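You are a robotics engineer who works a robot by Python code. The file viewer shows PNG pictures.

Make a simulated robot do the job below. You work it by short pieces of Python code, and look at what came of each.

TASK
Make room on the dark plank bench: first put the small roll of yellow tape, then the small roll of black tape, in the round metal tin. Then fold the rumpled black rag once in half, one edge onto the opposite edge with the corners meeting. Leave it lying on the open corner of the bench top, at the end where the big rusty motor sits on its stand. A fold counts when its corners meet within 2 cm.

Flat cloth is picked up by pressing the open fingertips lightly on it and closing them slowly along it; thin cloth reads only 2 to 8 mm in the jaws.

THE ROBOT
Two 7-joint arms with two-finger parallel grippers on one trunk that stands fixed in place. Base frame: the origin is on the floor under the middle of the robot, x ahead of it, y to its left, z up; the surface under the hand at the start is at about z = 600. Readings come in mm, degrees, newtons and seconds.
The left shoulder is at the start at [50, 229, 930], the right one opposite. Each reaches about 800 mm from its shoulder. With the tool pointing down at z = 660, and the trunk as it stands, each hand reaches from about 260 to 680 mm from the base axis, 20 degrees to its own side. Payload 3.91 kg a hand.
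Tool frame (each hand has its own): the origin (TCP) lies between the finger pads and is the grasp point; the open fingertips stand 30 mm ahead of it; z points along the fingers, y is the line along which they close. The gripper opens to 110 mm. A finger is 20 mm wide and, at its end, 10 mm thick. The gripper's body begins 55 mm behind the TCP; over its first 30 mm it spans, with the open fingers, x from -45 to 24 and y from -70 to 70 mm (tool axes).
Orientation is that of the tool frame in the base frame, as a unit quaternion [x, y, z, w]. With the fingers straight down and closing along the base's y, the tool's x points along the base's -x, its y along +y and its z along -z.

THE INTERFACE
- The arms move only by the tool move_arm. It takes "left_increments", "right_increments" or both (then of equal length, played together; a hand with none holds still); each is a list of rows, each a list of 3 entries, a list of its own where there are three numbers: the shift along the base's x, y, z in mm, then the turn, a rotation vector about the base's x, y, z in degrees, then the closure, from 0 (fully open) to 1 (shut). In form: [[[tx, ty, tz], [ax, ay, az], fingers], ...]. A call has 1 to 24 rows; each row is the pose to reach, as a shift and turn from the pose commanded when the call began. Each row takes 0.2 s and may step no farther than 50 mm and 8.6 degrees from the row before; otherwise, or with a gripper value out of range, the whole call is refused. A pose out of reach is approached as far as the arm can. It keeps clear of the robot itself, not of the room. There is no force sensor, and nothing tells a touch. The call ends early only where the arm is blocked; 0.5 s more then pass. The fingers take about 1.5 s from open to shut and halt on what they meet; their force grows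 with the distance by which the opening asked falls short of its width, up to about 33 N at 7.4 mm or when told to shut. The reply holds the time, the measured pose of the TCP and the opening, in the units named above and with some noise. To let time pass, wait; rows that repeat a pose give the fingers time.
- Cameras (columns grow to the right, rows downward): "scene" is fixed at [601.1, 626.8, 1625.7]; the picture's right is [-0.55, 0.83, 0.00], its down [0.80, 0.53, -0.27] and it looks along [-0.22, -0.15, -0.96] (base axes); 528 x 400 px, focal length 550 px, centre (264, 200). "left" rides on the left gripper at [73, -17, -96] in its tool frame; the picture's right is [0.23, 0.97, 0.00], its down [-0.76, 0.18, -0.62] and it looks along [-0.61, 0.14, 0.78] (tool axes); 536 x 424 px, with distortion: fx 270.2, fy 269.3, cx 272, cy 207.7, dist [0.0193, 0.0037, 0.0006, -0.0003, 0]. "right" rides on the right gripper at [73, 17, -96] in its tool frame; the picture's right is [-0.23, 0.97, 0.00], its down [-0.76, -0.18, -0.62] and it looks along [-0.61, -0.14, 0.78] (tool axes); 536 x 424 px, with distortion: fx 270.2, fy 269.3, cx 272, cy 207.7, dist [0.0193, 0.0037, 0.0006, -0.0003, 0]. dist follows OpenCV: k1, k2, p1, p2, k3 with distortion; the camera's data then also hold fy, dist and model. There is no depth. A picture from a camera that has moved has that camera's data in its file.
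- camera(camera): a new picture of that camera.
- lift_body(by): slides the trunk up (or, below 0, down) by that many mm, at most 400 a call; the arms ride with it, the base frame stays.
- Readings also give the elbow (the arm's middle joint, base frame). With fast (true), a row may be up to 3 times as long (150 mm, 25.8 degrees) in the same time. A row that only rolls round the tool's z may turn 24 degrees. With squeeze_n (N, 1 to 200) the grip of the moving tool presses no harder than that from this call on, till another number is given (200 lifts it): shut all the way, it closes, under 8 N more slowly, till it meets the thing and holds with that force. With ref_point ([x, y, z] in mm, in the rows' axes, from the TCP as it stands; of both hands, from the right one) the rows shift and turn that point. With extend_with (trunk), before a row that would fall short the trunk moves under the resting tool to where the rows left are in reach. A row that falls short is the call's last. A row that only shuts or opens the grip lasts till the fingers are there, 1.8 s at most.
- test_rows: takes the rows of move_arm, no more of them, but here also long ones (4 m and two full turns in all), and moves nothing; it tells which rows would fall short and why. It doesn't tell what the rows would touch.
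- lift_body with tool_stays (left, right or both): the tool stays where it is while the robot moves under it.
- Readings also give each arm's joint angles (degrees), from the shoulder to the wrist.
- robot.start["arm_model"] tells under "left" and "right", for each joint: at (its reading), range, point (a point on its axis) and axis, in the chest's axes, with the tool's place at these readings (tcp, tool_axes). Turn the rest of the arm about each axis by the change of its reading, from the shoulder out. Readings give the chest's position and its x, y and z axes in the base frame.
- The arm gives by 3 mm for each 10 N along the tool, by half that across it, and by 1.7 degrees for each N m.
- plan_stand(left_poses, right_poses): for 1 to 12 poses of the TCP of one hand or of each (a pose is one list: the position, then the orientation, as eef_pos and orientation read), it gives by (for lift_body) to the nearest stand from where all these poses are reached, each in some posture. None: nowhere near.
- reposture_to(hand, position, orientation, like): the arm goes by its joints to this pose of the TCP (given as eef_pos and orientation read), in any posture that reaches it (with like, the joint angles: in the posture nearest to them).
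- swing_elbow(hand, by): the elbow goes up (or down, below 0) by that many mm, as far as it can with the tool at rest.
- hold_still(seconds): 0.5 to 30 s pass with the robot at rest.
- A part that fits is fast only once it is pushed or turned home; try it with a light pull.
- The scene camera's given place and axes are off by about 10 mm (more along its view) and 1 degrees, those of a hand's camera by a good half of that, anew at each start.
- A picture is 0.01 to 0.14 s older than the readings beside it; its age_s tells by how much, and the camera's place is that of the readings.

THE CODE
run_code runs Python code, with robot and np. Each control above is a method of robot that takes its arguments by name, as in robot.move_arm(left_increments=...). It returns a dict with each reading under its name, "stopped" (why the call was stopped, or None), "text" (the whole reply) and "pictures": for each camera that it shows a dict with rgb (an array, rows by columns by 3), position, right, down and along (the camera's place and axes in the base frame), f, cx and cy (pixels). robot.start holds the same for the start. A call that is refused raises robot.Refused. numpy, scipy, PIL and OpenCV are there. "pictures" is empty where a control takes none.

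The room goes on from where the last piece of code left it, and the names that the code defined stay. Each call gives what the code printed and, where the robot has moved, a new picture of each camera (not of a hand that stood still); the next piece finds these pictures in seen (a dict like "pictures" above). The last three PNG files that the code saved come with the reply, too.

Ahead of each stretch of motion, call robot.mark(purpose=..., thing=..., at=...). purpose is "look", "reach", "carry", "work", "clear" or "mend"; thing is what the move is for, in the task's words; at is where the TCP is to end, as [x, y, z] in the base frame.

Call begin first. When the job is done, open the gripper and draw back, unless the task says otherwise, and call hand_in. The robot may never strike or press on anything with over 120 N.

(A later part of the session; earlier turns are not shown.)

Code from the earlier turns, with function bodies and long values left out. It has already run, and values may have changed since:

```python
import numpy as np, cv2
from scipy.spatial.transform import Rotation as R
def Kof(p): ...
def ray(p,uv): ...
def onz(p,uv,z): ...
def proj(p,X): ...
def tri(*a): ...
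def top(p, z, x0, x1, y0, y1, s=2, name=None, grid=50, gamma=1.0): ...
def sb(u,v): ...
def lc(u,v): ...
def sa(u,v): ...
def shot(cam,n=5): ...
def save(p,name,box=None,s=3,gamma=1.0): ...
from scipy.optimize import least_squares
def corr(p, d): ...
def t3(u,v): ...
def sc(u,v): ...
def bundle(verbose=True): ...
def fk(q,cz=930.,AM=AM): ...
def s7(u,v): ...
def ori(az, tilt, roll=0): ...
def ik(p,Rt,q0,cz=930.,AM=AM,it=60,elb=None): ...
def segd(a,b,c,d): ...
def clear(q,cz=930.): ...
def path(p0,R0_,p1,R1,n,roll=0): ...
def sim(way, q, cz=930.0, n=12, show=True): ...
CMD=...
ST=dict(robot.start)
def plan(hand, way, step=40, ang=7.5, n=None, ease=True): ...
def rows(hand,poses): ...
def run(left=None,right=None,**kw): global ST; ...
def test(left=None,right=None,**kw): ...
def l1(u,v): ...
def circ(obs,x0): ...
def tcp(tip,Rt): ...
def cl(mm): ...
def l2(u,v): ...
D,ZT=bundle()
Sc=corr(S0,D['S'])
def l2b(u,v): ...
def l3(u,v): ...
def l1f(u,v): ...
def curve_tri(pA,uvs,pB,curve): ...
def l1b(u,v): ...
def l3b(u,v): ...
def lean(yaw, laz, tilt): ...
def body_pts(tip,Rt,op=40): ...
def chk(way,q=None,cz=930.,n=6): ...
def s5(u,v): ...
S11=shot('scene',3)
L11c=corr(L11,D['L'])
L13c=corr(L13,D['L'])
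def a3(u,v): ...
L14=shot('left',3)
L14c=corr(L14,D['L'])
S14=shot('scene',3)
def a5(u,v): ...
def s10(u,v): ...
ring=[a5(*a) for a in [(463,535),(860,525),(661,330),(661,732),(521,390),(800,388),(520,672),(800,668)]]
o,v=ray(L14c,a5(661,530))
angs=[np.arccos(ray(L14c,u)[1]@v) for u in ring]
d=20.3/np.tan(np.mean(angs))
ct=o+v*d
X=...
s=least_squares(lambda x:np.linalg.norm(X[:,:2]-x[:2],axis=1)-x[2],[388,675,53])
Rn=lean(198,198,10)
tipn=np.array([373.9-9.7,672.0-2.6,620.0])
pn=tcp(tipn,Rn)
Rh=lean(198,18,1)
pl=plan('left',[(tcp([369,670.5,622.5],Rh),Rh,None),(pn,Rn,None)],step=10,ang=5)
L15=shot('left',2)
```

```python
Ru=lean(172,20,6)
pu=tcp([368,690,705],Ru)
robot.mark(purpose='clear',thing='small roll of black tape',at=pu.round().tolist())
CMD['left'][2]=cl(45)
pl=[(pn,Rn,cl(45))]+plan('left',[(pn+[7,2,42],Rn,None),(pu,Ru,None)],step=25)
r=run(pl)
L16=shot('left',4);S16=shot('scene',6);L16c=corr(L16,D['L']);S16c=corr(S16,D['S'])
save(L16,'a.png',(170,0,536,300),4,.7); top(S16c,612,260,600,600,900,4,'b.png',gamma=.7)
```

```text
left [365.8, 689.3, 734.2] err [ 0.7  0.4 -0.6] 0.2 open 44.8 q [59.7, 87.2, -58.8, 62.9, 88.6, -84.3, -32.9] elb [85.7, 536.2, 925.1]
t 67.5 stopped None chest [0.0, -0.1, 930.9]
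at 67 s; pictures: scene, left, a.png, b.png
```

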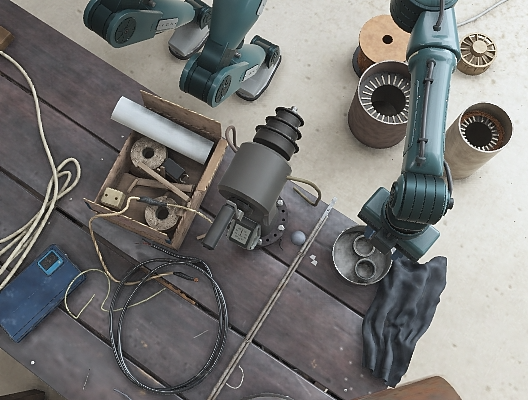

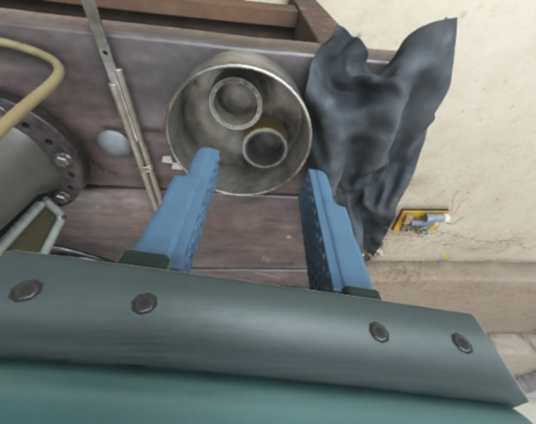

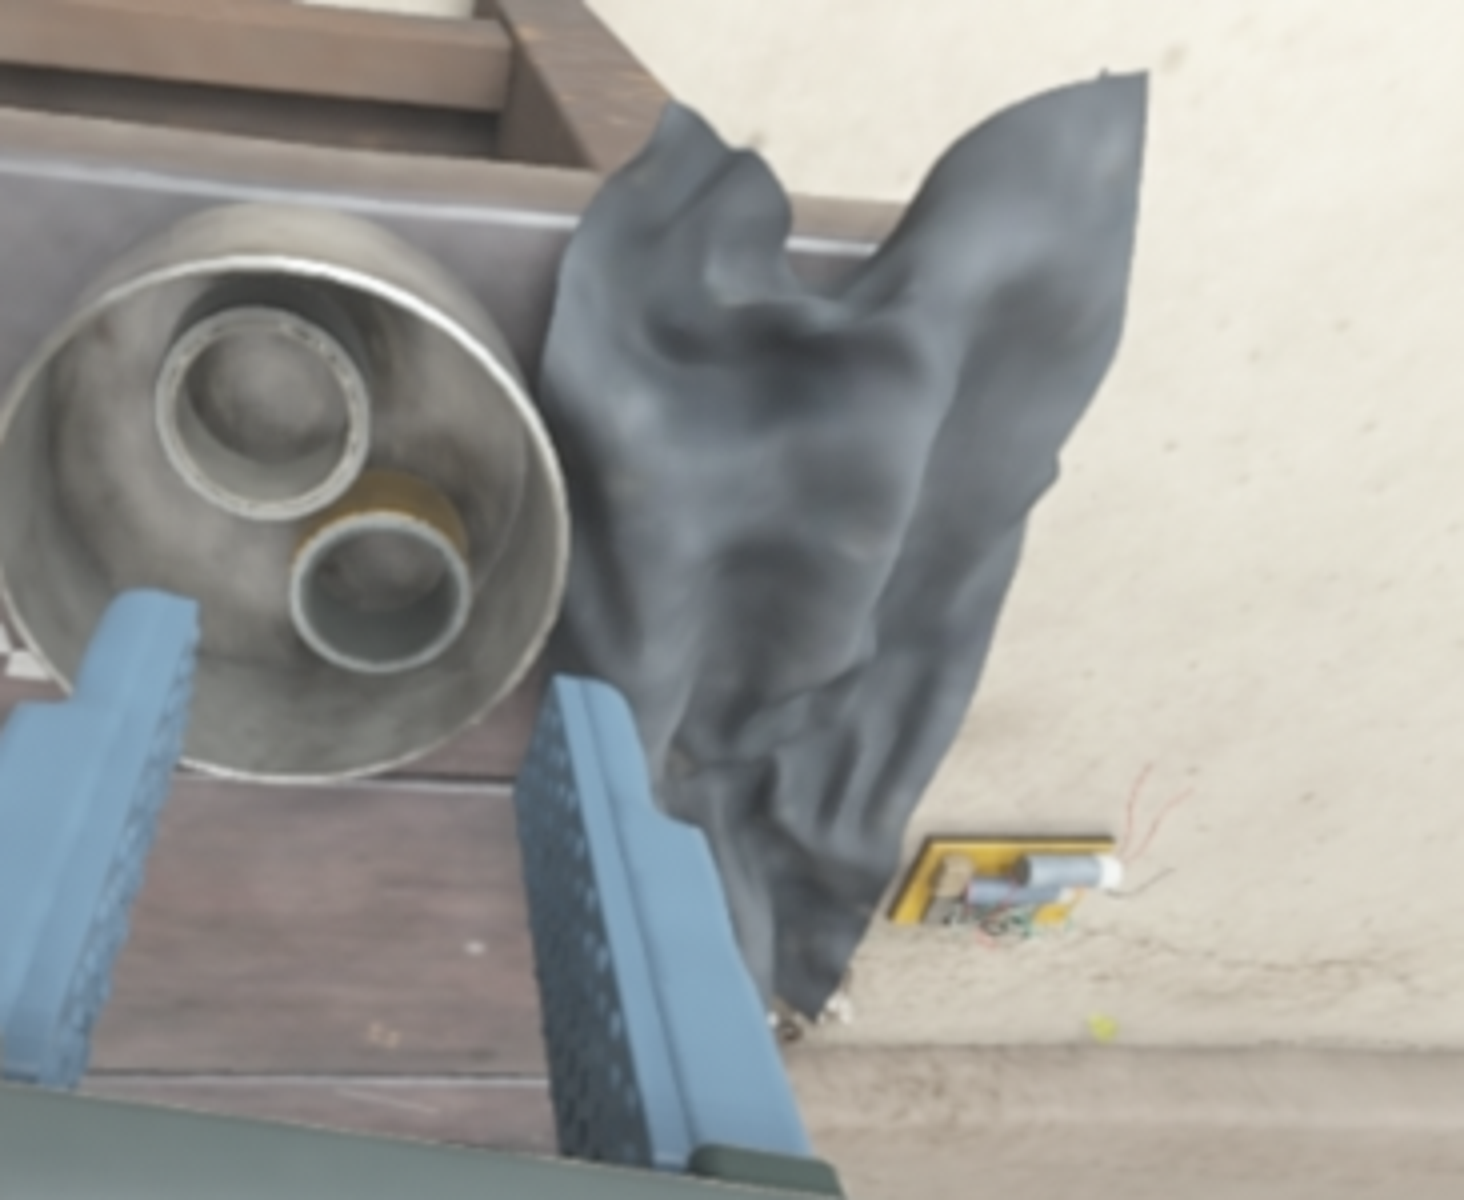

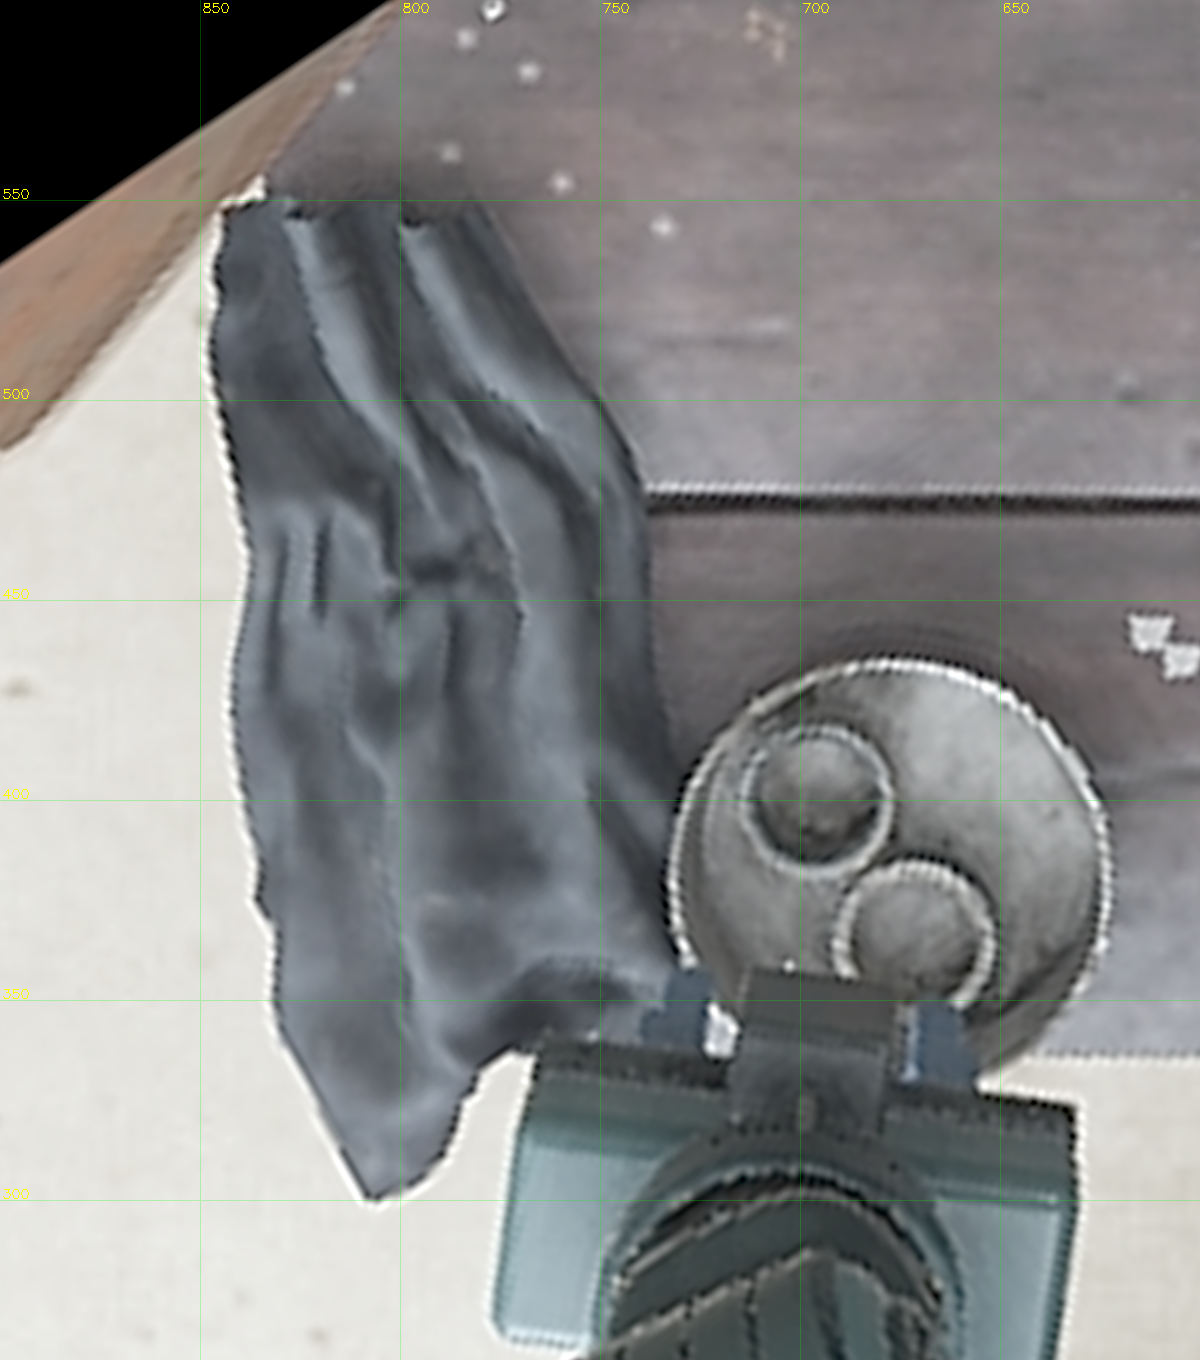

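```python
L15c=corr(L15,D['L']);S11c=corr(S11,D['S'])
save(L14,'a.png',(346,110,536,300),7,.6);save(L15,'b.png',(346,130,536,320),7,.6);save(S11,'c.png',(350,235,460,395),8,.6)
```

```text
at 67 s; pictures: a.png, b.png, c.png
```

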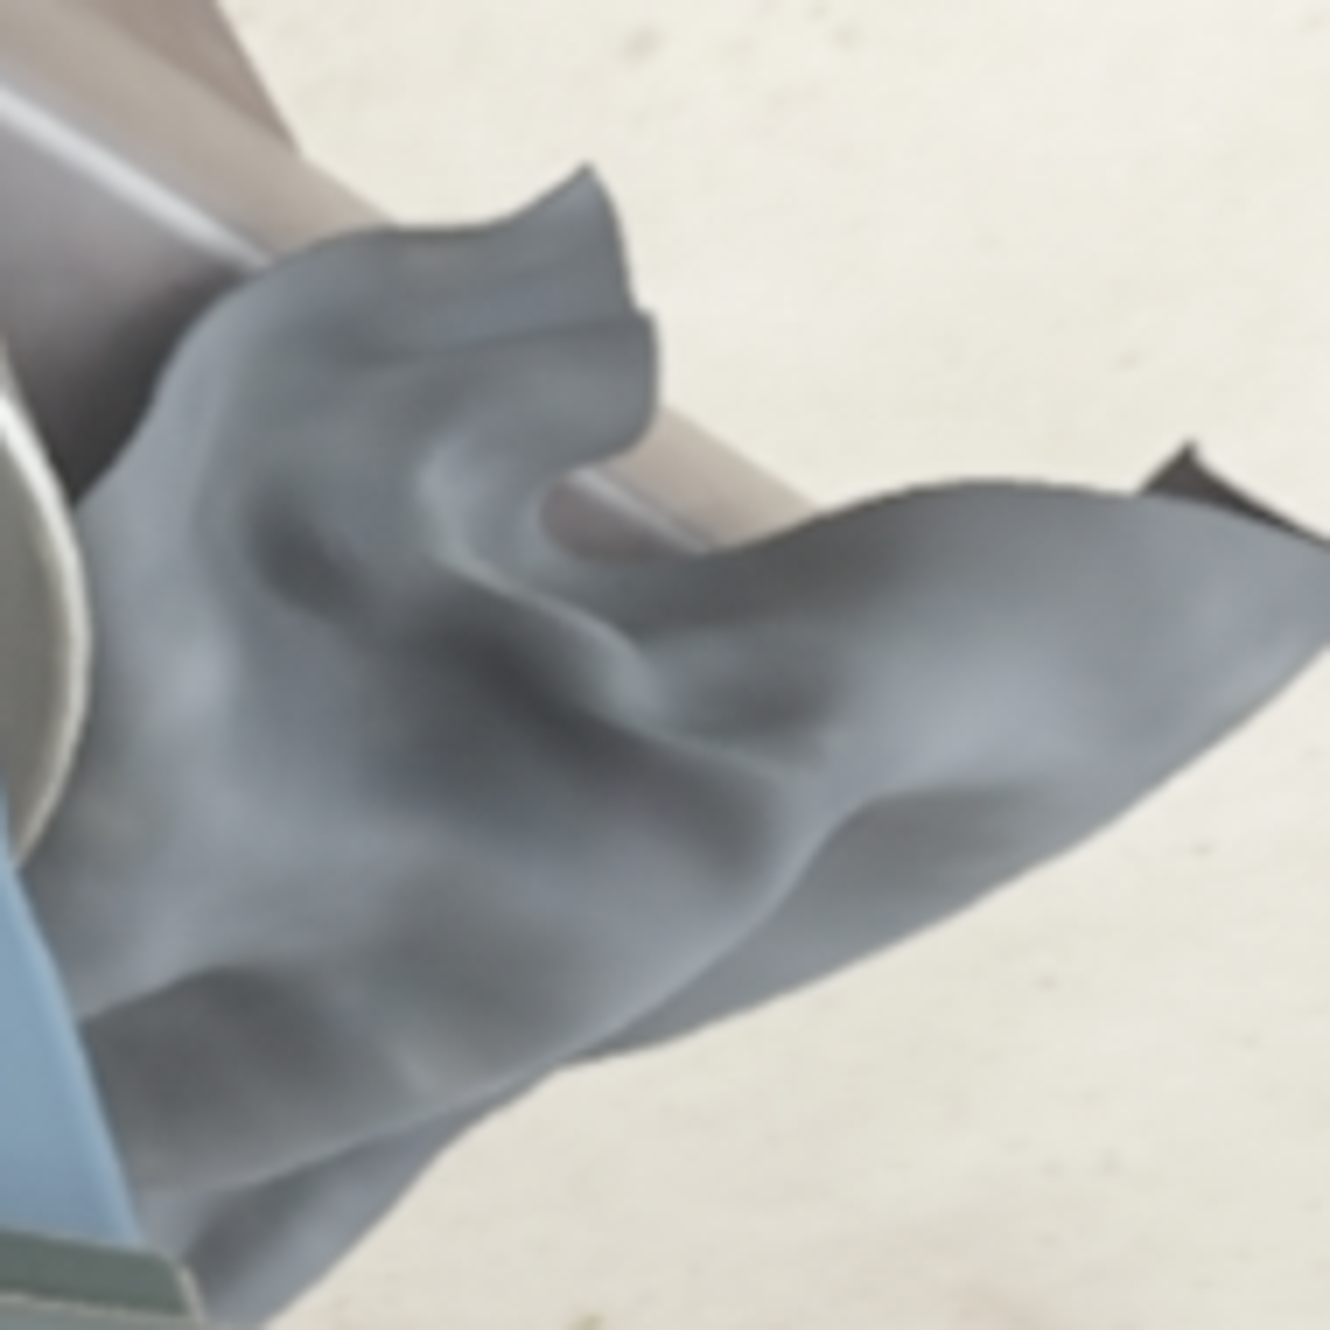

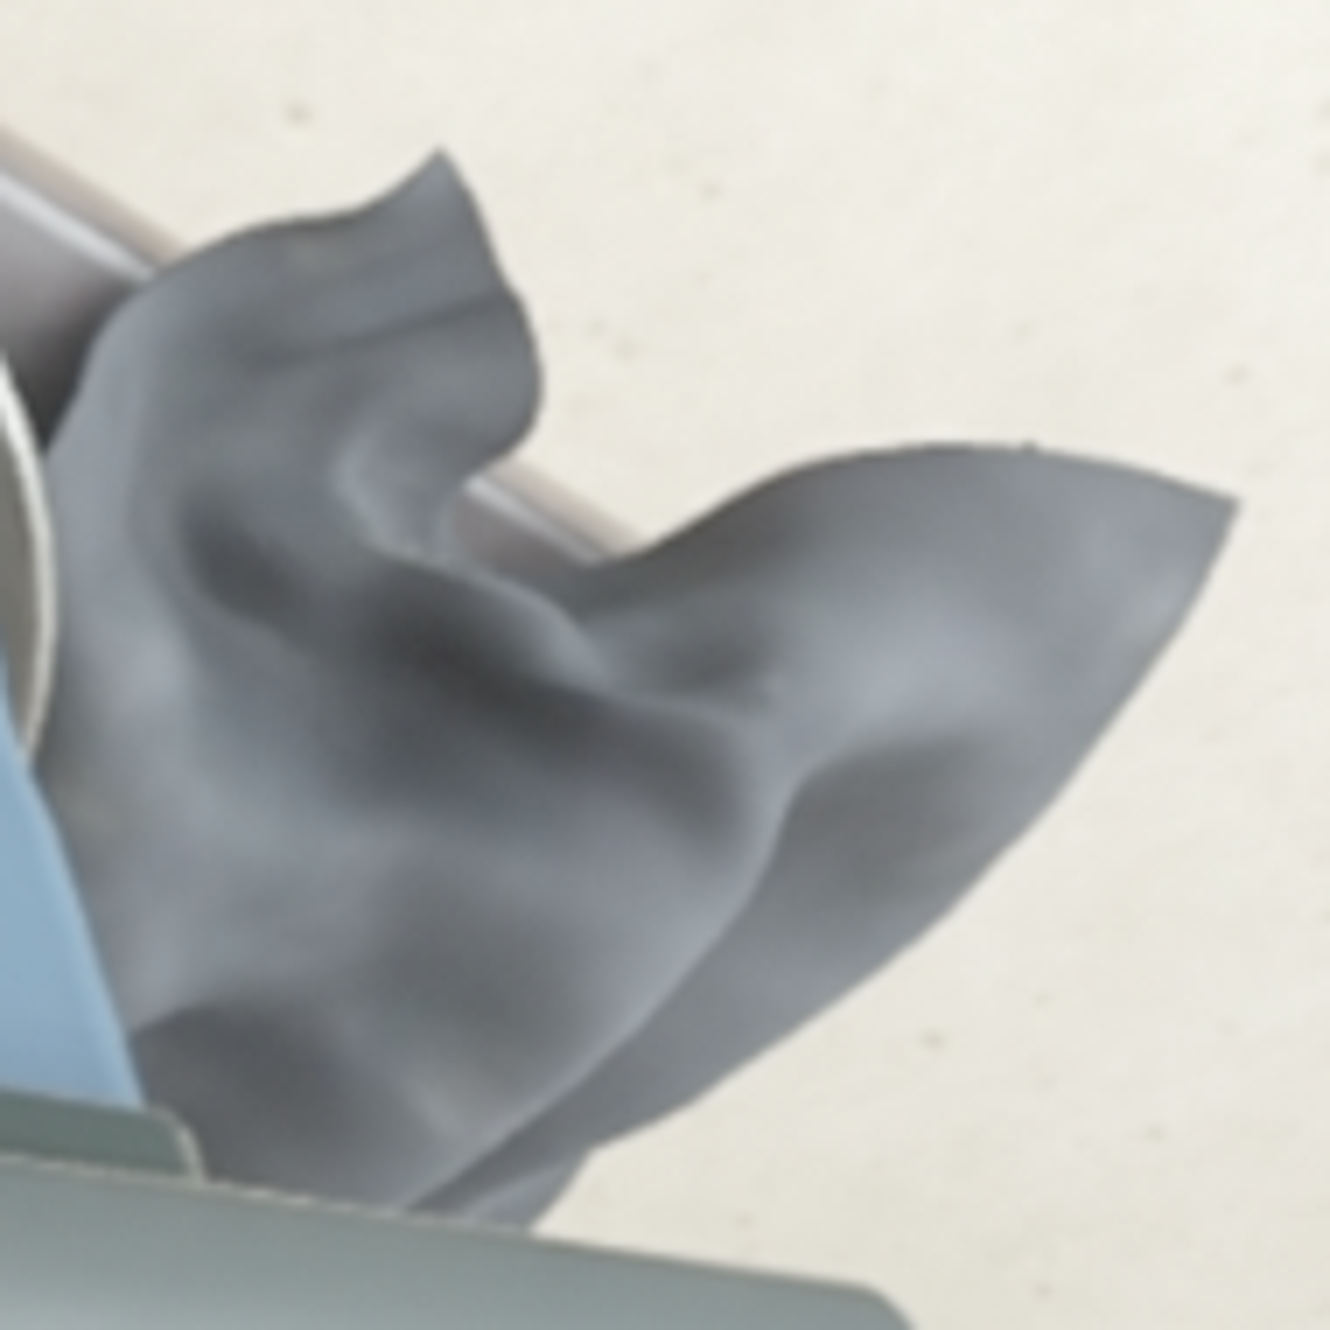

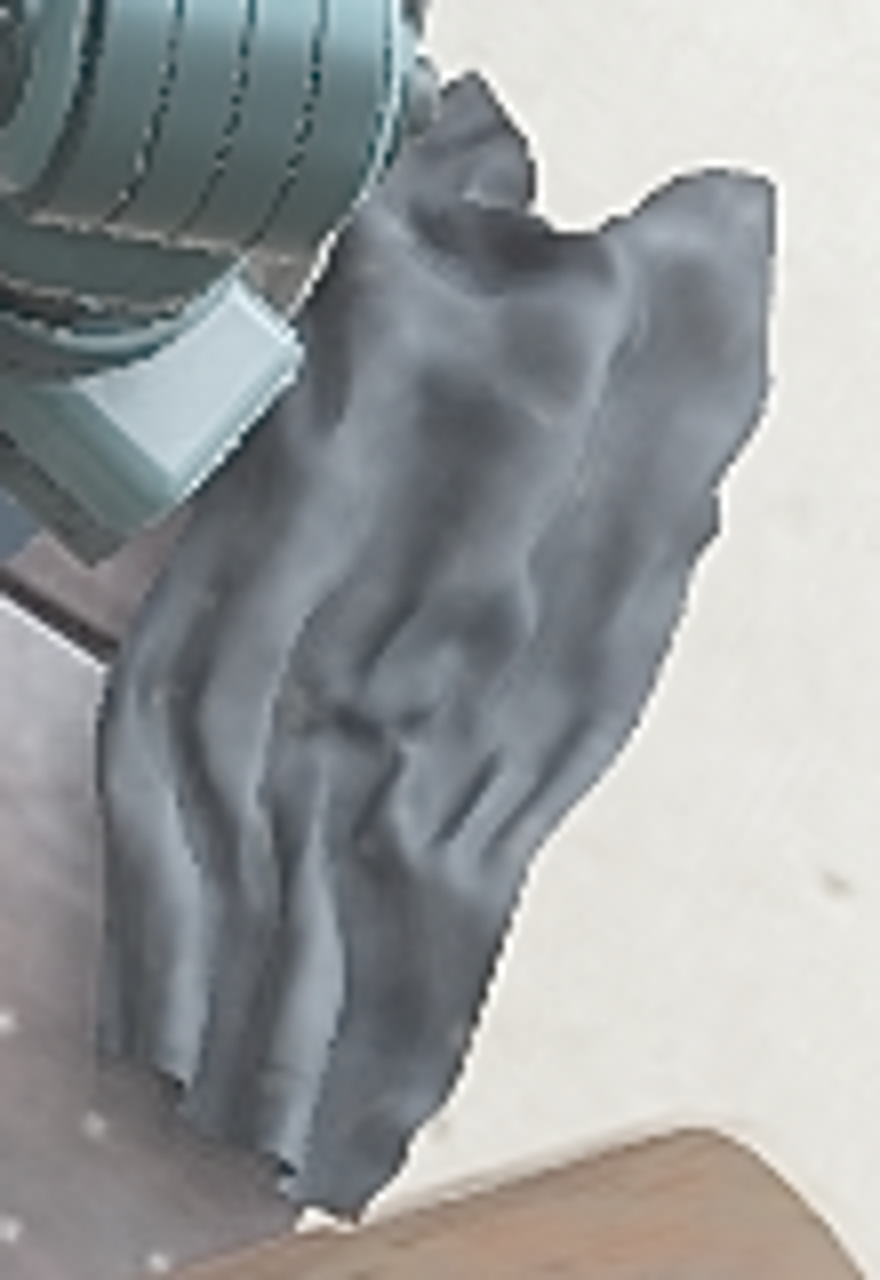

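```python
def b14(u,v): return (346+u/7-.5,110+v/7-.5)
def b15(u,v): return (346+u/7-.5,130+v/7-.5)
def b16(u,v): return (170+u/4-.5,v/4-.5)
def s8(u,v): return (350+u/8-.5,235+v/8-.5)
print('c2',tri((L14c,b14(588,163)),(L15c,b15(440,148)),(L16c,b16(672,100)),(Sc,s8(472,72)),(L13c,a3(1047,305))))
print('c1',tri((L14c,b14(1190,442)),(L15c,b15(1030,443)),(L16c,b16(1105,70)),(L13c,a3(1272,421))))
print('crest0',tri((L15c,b15(1240,500)),(L16c,b16(1147,72)),(Sc,s8(775,185))))
print('kink',tri((L14c,b14(652,315)),(L15c,b15(515,295)),(L16c,b16(748,150))))
e16=np.array([b16(*a) for a in [(672,100),(748,150),(785,195),(790,235),(800,285),(835,298),(880,245),(930,175),(990,118),(1070,84),(1147,72)]])
curve_tri(Sc,[s8(*a) for a in [(510,115),(535,175),(532,210),(560,230),(600,233),(640,210),(680,180),(730,170)]],L16c,e16)
print('B right',tri((Sc,s8(100,1068)),(L11c,t3(1218,622))))
print('B left',tri((Sc,s8(358,1220)),(L11c,t3(1460,682)),(L16c,b16(815,1022))))
print('B ridges',tri((Sc,s8(180,1078)),(L11c,t3(1290,686))),tri((Sc,s8(290,1165)),(L11c,t3(1390,702))))
print('B valley',tri((Sc,s8(215,1135)),(L11c,t3(1328,637))))
print('spots',tri((Sc,s8(578,487)),(L16c,b16(865,560))),tri((Sc,s8(300,715)),(L16c,b16(680,765))))
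```

```text
c2 (array([314.1, 738.8, 610.8]), [1.0, 0.7, 0.5, 1.4, 0.7])
c1 (array([306.3, 814.4, 600.9]), [0.9, 1.0, 0.5, 0.4])
crest0 (array([303.6, 806. , 626.1]), [0.4, 0.7, 0.5])
kink (array([319.7, 753.1, 612.1]), [0.9, 0.9, 0.3])
(array([318.8, 750.4, 609.4]), [0.1, 0.1])
(array([326.5, 762.8, 605.3]), [0.0, 0.0])
(array([330. , 768.3, 590.9]), [0.0, 0.0])
(array([338.6, 771.6, 621.3]), [0.0, 0.0])
(array([331.9, 780.6, 613.1]), [0.0, 0.0])
(array([321.7, 785.8, 610.9]), [0.1, 0.1])
(array([312.1, 789.2, 616.4]), [0.1, 0.1])
(array([305.8, 796.3, 622.8]), [0.1, 0.1])
B right (array([550.5, 783.1, 607.9]), [0.4, 0.4])
B left (array([546.8, 842.1, 626. ]), [0.8, 1.0, 0.3])
B ridges (array([544.2, 793.9, 633.2]), [0.0, 0.0]) (array([546.6, 821.8, 634.3]), [0.4, 0.4])
B valley (array([548.1, 811. , 612.7]), [1.4, 1.4])
spots (array([387.9, 800.6, 622.1]), [3.2, 3.2]) (array([461.2, 780.3, 605.8]), [0.1, 0.1])
at 67 s; pictures: none, as the robot has not moved
```

```python
for yaw,t in [(96,35),(92,33),(90,33),(88,33),(85,32)]:
    Rf=lean(yaw,yaw,t); print(yaw,t)
    chk([((425,770,670),Rf),((429,791,610),Rf)])
Rf=lean(90,90,33)
pl=plan('left',[(tcp([405,745,700],lean(125,80,20)),lean(125,80,20),cl(40)),(tcp([427,783,655],Rf),Rf,cl(37)),(tcp([429,793,610],Rf),Rf,cl(37))],ang=8)
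print(len(pl));test(pl)
```

```text
96 35
[425 770 670] q [  66.   69.  -69.   48.   50.  -75. -100.] e 0.0 elb [171. 512. 885.] wr [438. 645. 850.] clr [142, 61, 105] body 103 lowz 714.0
[429 791 610] q [  64.   59.  -69.   26.   51.  -63. -106.] e 0.0 elb [212. 484. 858.] wr [442. 665. 790.] clr [93, 44, 125] body 127 lowz 654.0
92 33
[425 770 670] q [  66.   71.  -68.   49.   53.  -74. -105.] e 0.0 elb [163. 515. 887.] wr [429. 650. 855.] clr [151, 70, 106] body 104 lowz 717.0
[429 791 610] q [  63.   61.  -68.   29.   54.  -63. -111.] e 0.0 elb [202. 491. 860.] wr [433. 671. 795.] clr [105, 55, 125] body 129 lowz 657.0
90 33
[425 770 670] q [  65.   72.  -68.   50.   53.  -73. -106.] e 0.0 elb [157. 517. 888.] wr [425. 650. 855.] clr [157, 72, 105] body 103 lowz 717.0
[429 791 610] q [  62.   62.  -68.   31.   55.  -62. -112.] e 0.0 elb [195. 495. 861.] wr [429. 671. 795.] clr [113, 59, 123] body 128 lowz 657.0
88 33
[425 770 670] q [  64.   73.  -67.   52.   54.  -72. -107.] e 0.0 elb [152. 519. 889.] wr [421. 650. 855.] clr [162, 74, 103] body 102 lowz 717.0
[429 791 610] q [  61.   64.  -68.   34.   56.  -61. -113.] e 0.0 elb [188. 499. 862.] wr [425. 671. 795.] clr [120, 63, 121] body 127 lowz 657.0
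85 32
[425 770 670] q [  64.   74.  -67.   52.   56.  -70. -111.] e 0.0 elb [147. 521. 890.] wr [415. 654. 857.] clr [168, 80, 105] body 103 lowz 718.0
[429 791 610] q [  60.   65.  -67.   35.   58.  -60. -116.] e 0.0 elb [182. 502. 863.] wr [419. 675. 797.] clr [127, 70, 123] body 128 lowz 658.0
14
every row is in reach
at 67 s; pictures: scene
```

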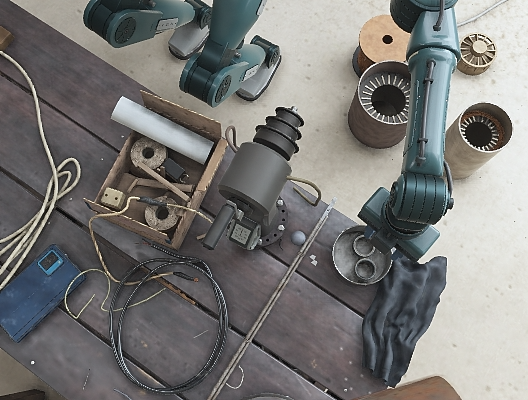

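```python
Rf=lean(91,91,33)
pre=tcp([427,782,662],Rf)
pl=plan('left',[(tcp([400,740,700],lean(128,80,19)),lean(128,80,19),cl(41)),(pre,Rf,cl(38))],ang=8)
robot.mark(purpose='reach',thing='rumpled black rag',at=pre.round().tolist())
r=run(pl,squeeze_n=200)
L17=shot('left',3);S17=shot('scene',3);L17c=corr(L17,D['L'])
save(L17,'a.png',(0,0,536,300),3,.7); top(L17c,615,280,580,700,880,4,'b.png',gamma=.7)
print(clear(ST['left_joint angles']))
```

```text
left [428.9, 764.6, 686.9] err [ 1.6 -1.1 -0.3] 0.2 open 38.9 q [66.3, 68.5, -68.9, 43.3, 53.4, -70.6, -108.1] elb [172.5, 509.0, 883.8]
t 70.6 stopped None chest [-0.1, -0.1, 930.9]
[139, 72, 116]
at 71 s; pictures: scene, left, a.png, b.png
```

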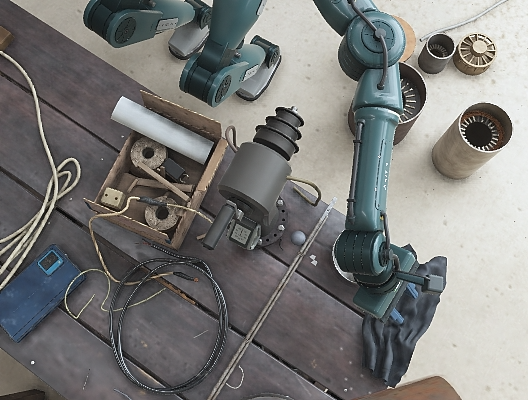

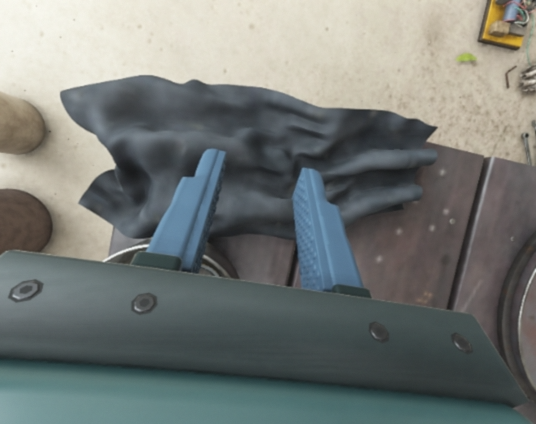

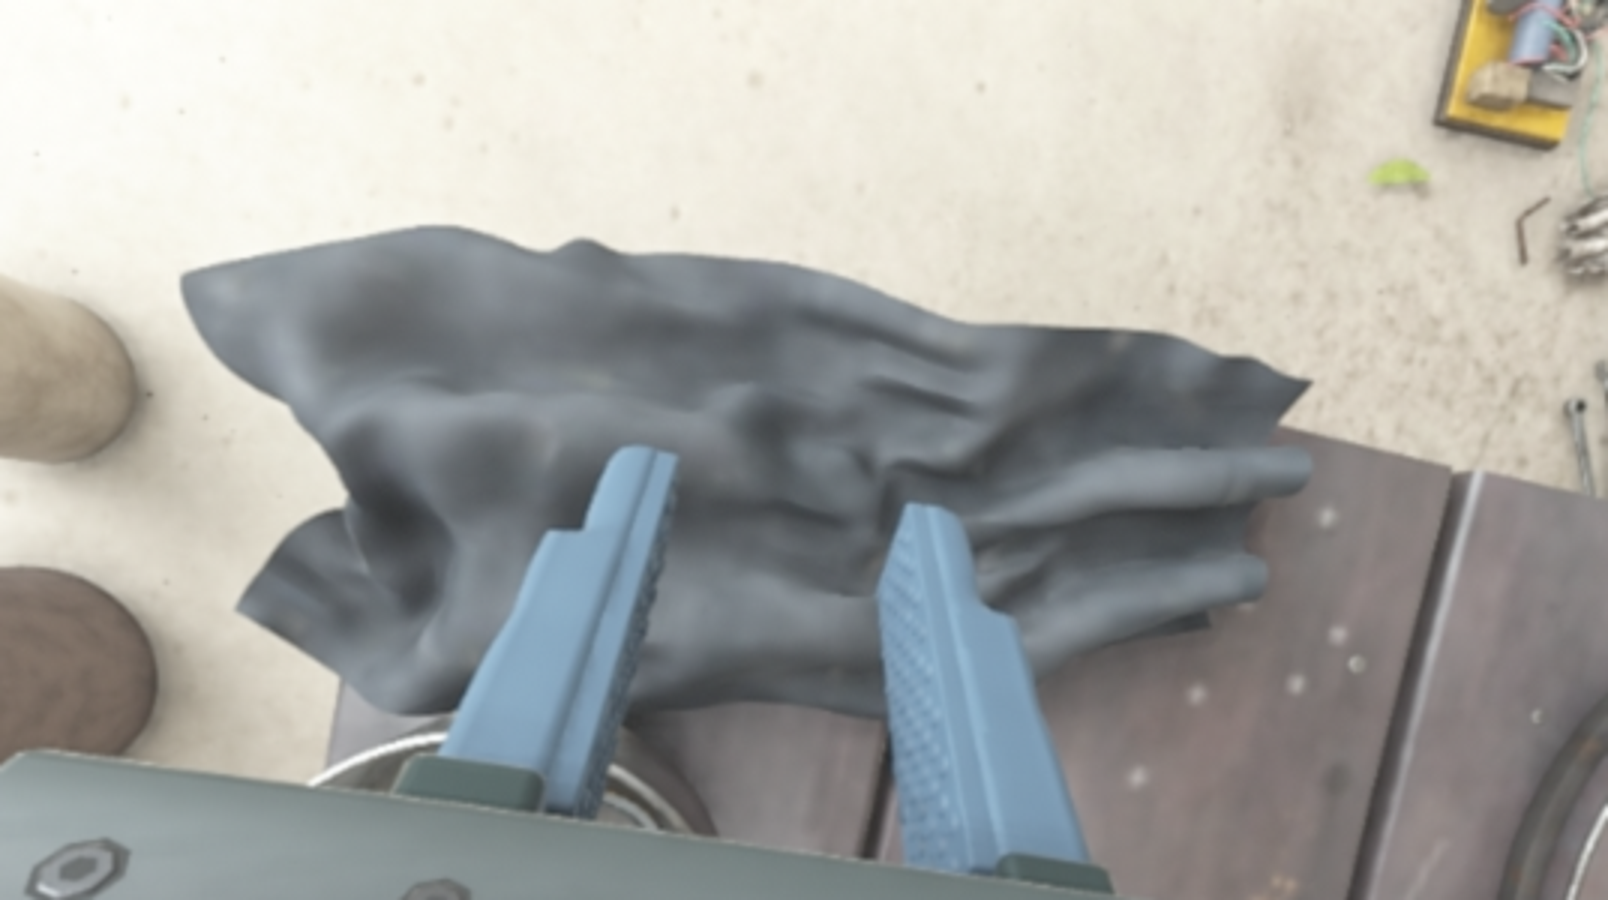

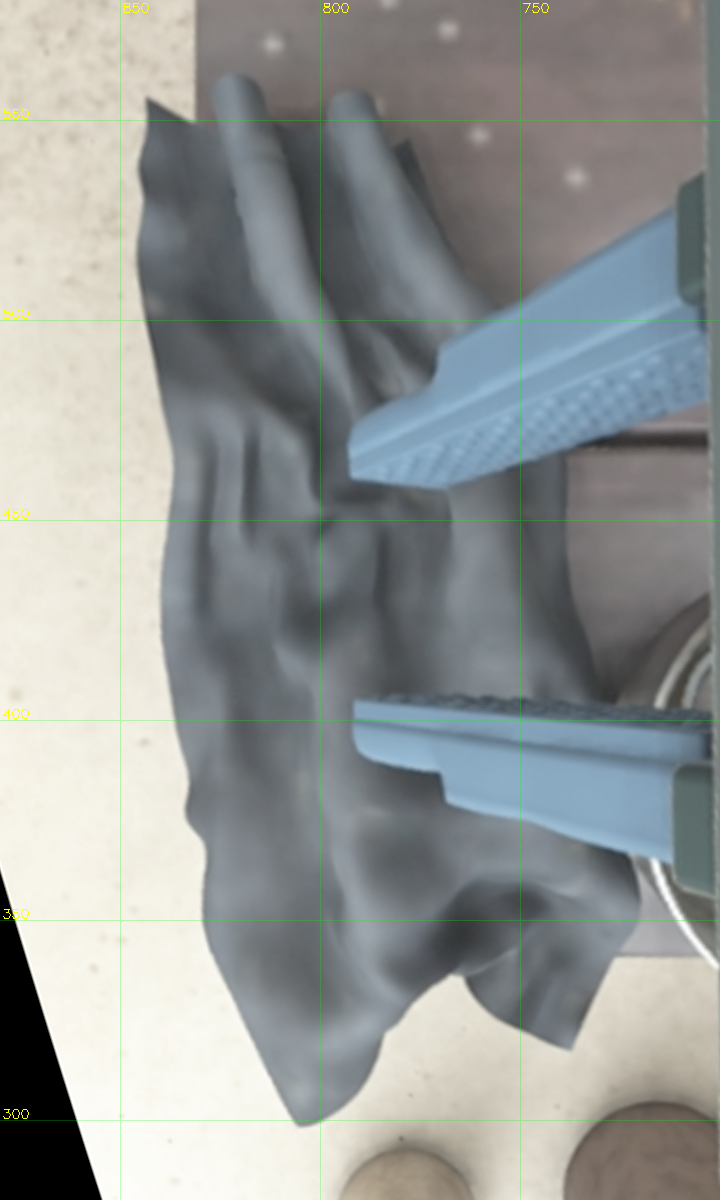

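```python
g=tcp([429,795,610.2],Rf)
robot.mark(purpose='reach',thing='rumpled black rag',at=g.round().tolist())
pl=plan('left',[(g+[0,-2,20],Rf,cl(38)),(g,Rf,cl(38))],step=14)
pl+=[(g,Rf,cl(o)) for o in (32,25,18,11,5,0)]
r=run(pl)
L18=shot('left',3);S18=shot('scene',3);L18c=corr(L18,D['L'])
save(L18,'a.png',(0,0,536,300),3,.7); top(corr(S18,D['S']),612,260,600,600,900,3,'b.png',gamma=.7)
```

```text
left [429.5, 777.0, 636.3] err [ 0.2 -1.7  0.9] 0.1 open 0.0 q [62.8, 60.9, -68.0, 28.4, 54.6, -61.7, -112.6] elb [203.0, 493.9, 860.7]
t 74.6 stopped None chest [0.0, -0.1, 930.9]
at 75 s; pictures: scene, left, a.png, b.png
```

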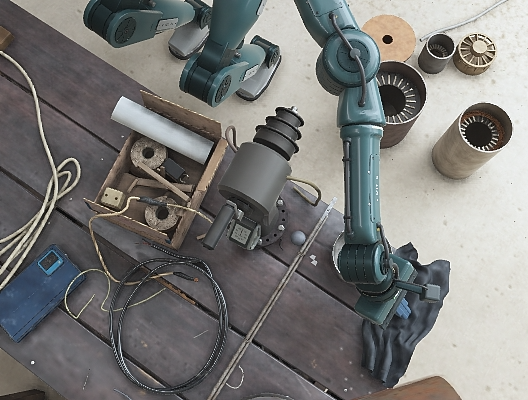

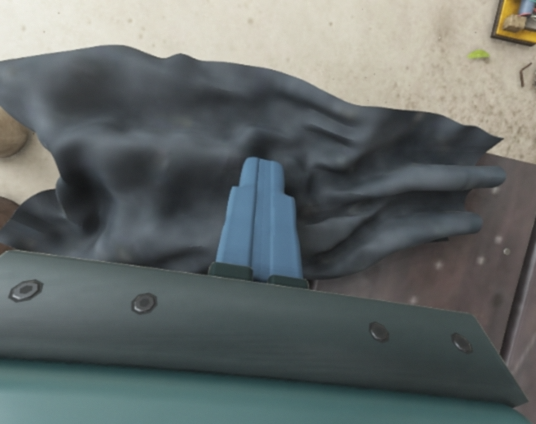

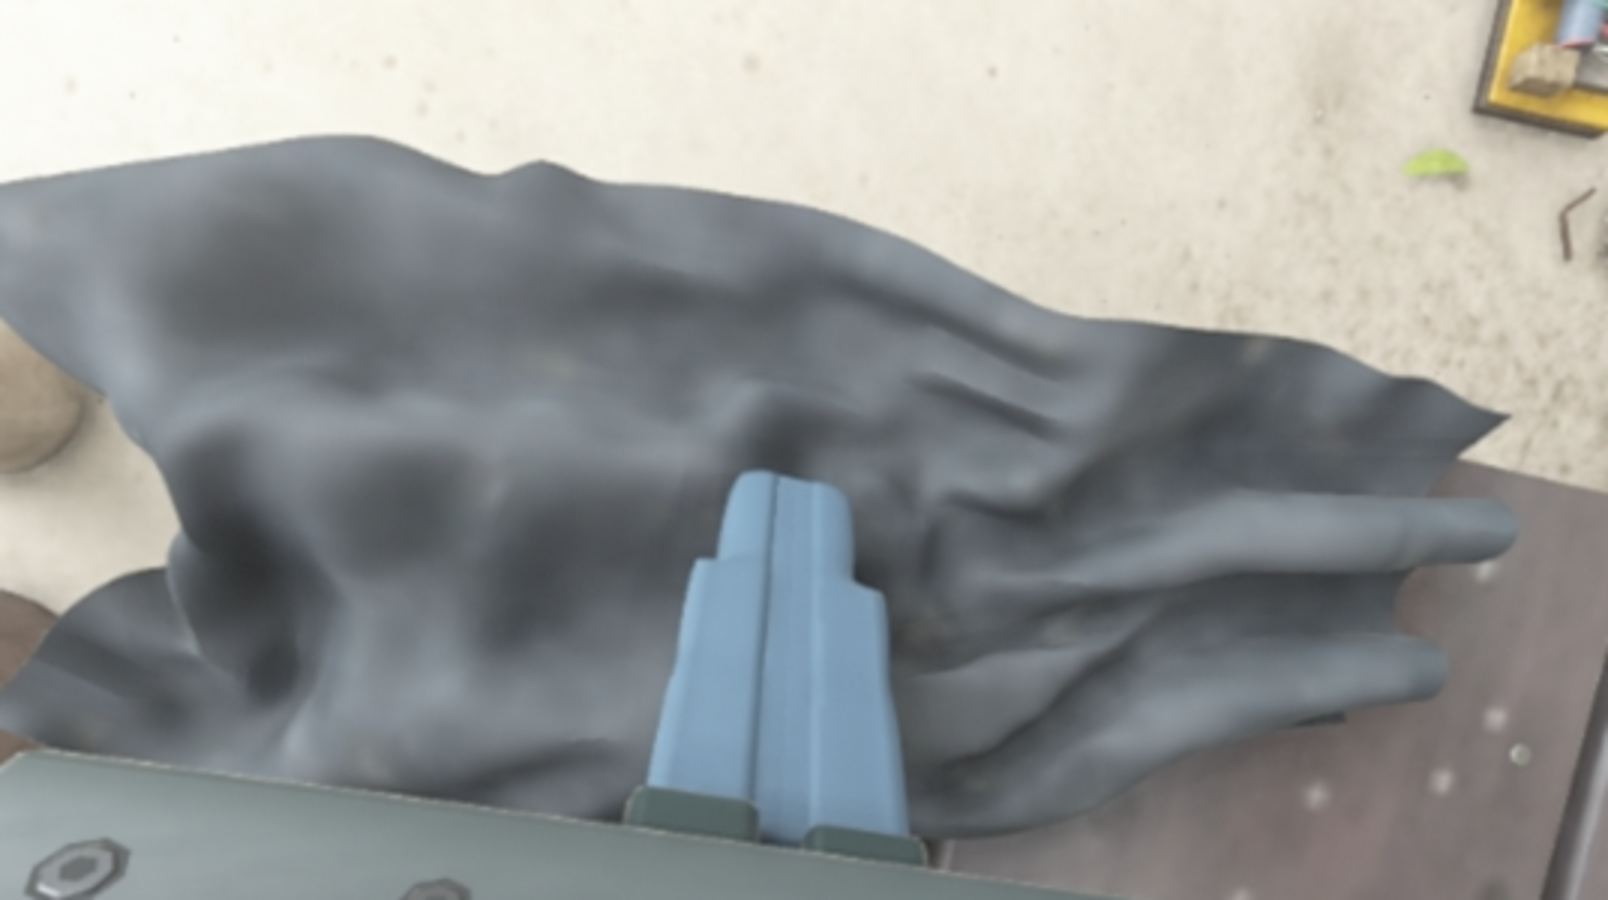

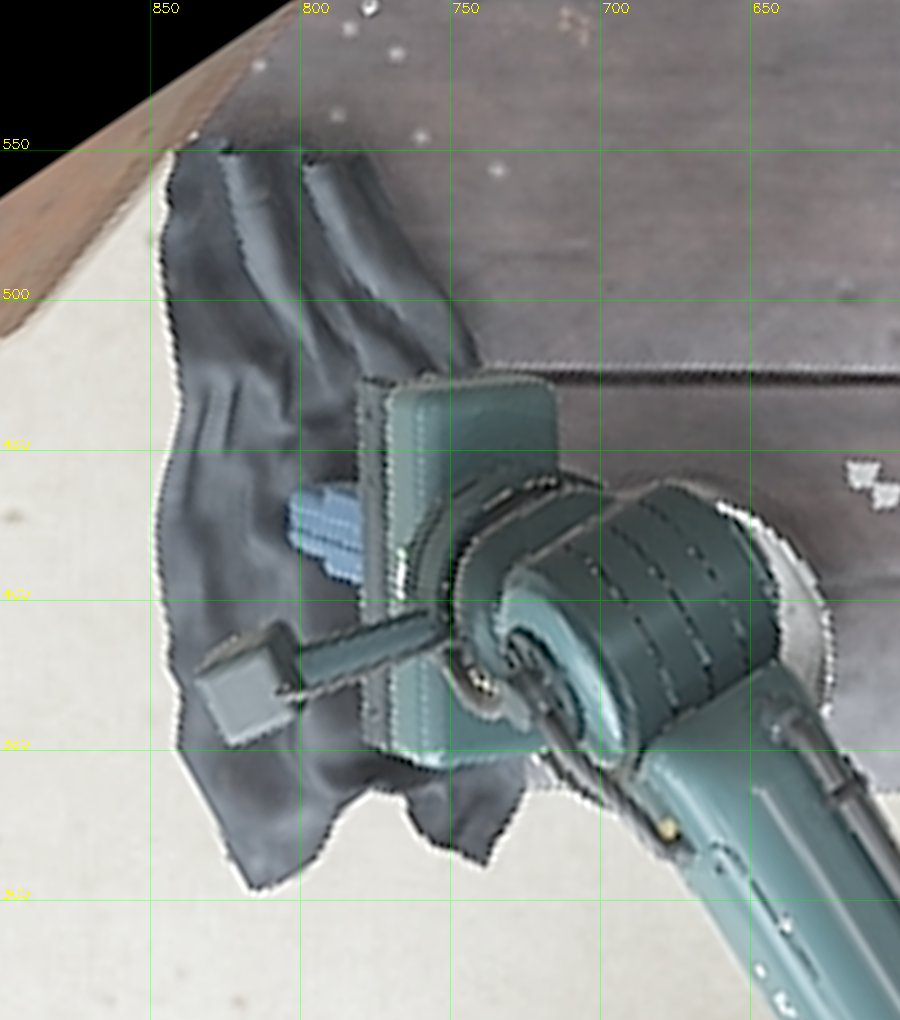

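```python
robot.mark(purpose='mend',thing='rumpled black rag',at=(g+[0,2,-4]).round().tolist())
g2=g+[0,2,-4]
pl=[(g+[0,0,10],Rf,1.0),(g+[0,0,12],Rf,cl(20)),(g+[0,1,12],Rf,cl(40)),(g+[0,2,7],Rf,cl(40)),(g+[0,2,1],Rf,cl(40)),(g2,Rf,cl(40))]
r=run(pl)
L19=shot('left',2);save(L19,'a.png',(0,0,536,300),3,.7)
```

```text
left [429.4, 780.4, 631.7] err [ 0.1 -0.3  0.3] 0.3 open 40.0 q [62.6, 59.8, -67.4, 25.8, 54.5, -60.6, -113.8] elb [203.7, 487.7, 858.1]
t 76.7 stopped None chest [-0.1, -0.3, 930.9]
at 77 s; pictures: scene, left, a.png
```

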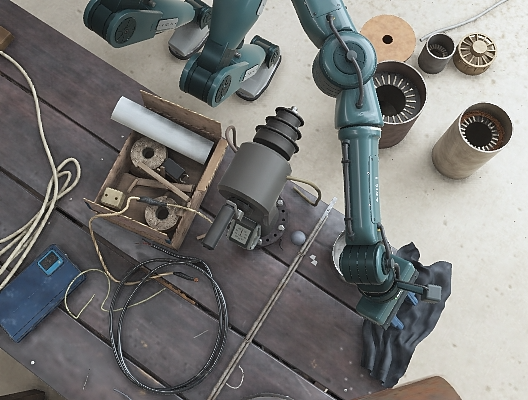

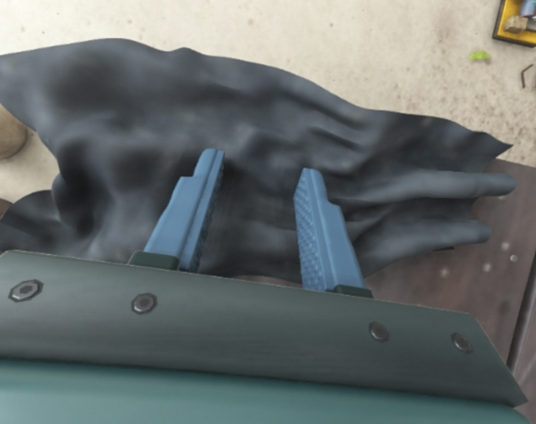

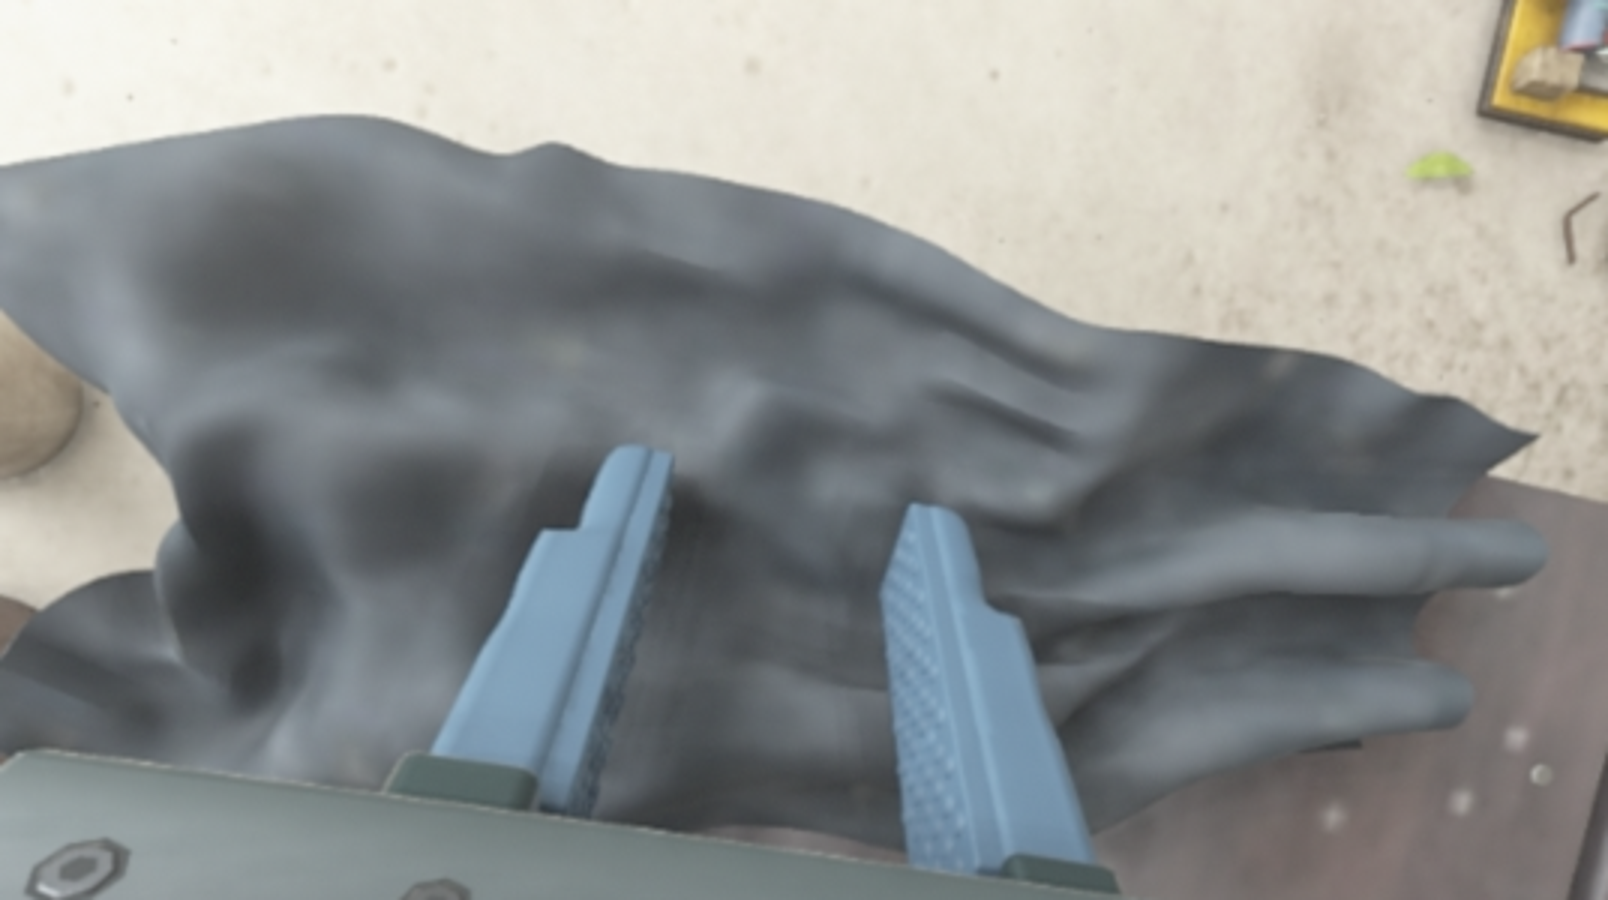

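```python
g3=g2+[0,0,-3]
r=run([(g3,Rf,cl(40))])
```

```text
left [429.4, 780.4, 631.6] err [ 0.1 -0.3  3.2] 0.3 open 40.0 q [62.6, 59.5, -67.3, 25.3, 54.4, -60.3, -113.9] elb [205.8, 486.3, 856.8]
t 77.4 stopped None chest [0.3, -0.5, 930.6]
at 77 s; pictures: scene
```

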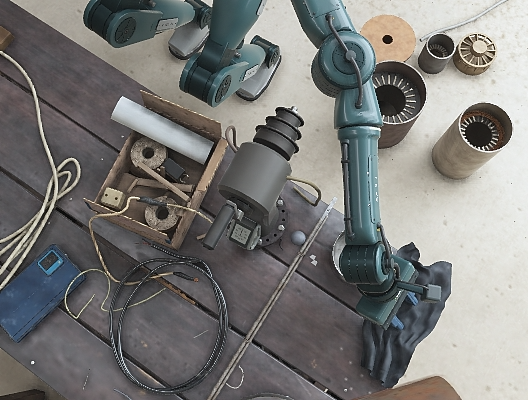

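```python
g4=g3+[0,0,1.0]
r=run([(g4,Rf,cl(o)) for o in (35,30,25,20,15,10,5,0)])
L20=shot('left',3);S20=shot('scene',3);L20c=corr(L20,D['L'])
save(L20,'a.png',(0,0,536,300),3,.7); top(corr(S20,D['S']),612,260,600,600,900,3,'b.png',gamma=.7)
```

```text
left [429.8, 779.8, 631.8] err [ 0.5 -0.9  2.4] 0.3 open 2.2 q [63.3, 58.5, -67.1, 23.3, 54.3, -60.2, -114.9] elb [211.1, 484.6, 855.1]
t 80.8 stopped None chest [0.5, -0.2, 930.5]
at 81 s; pictures: scene, left, a.png, b.png
```

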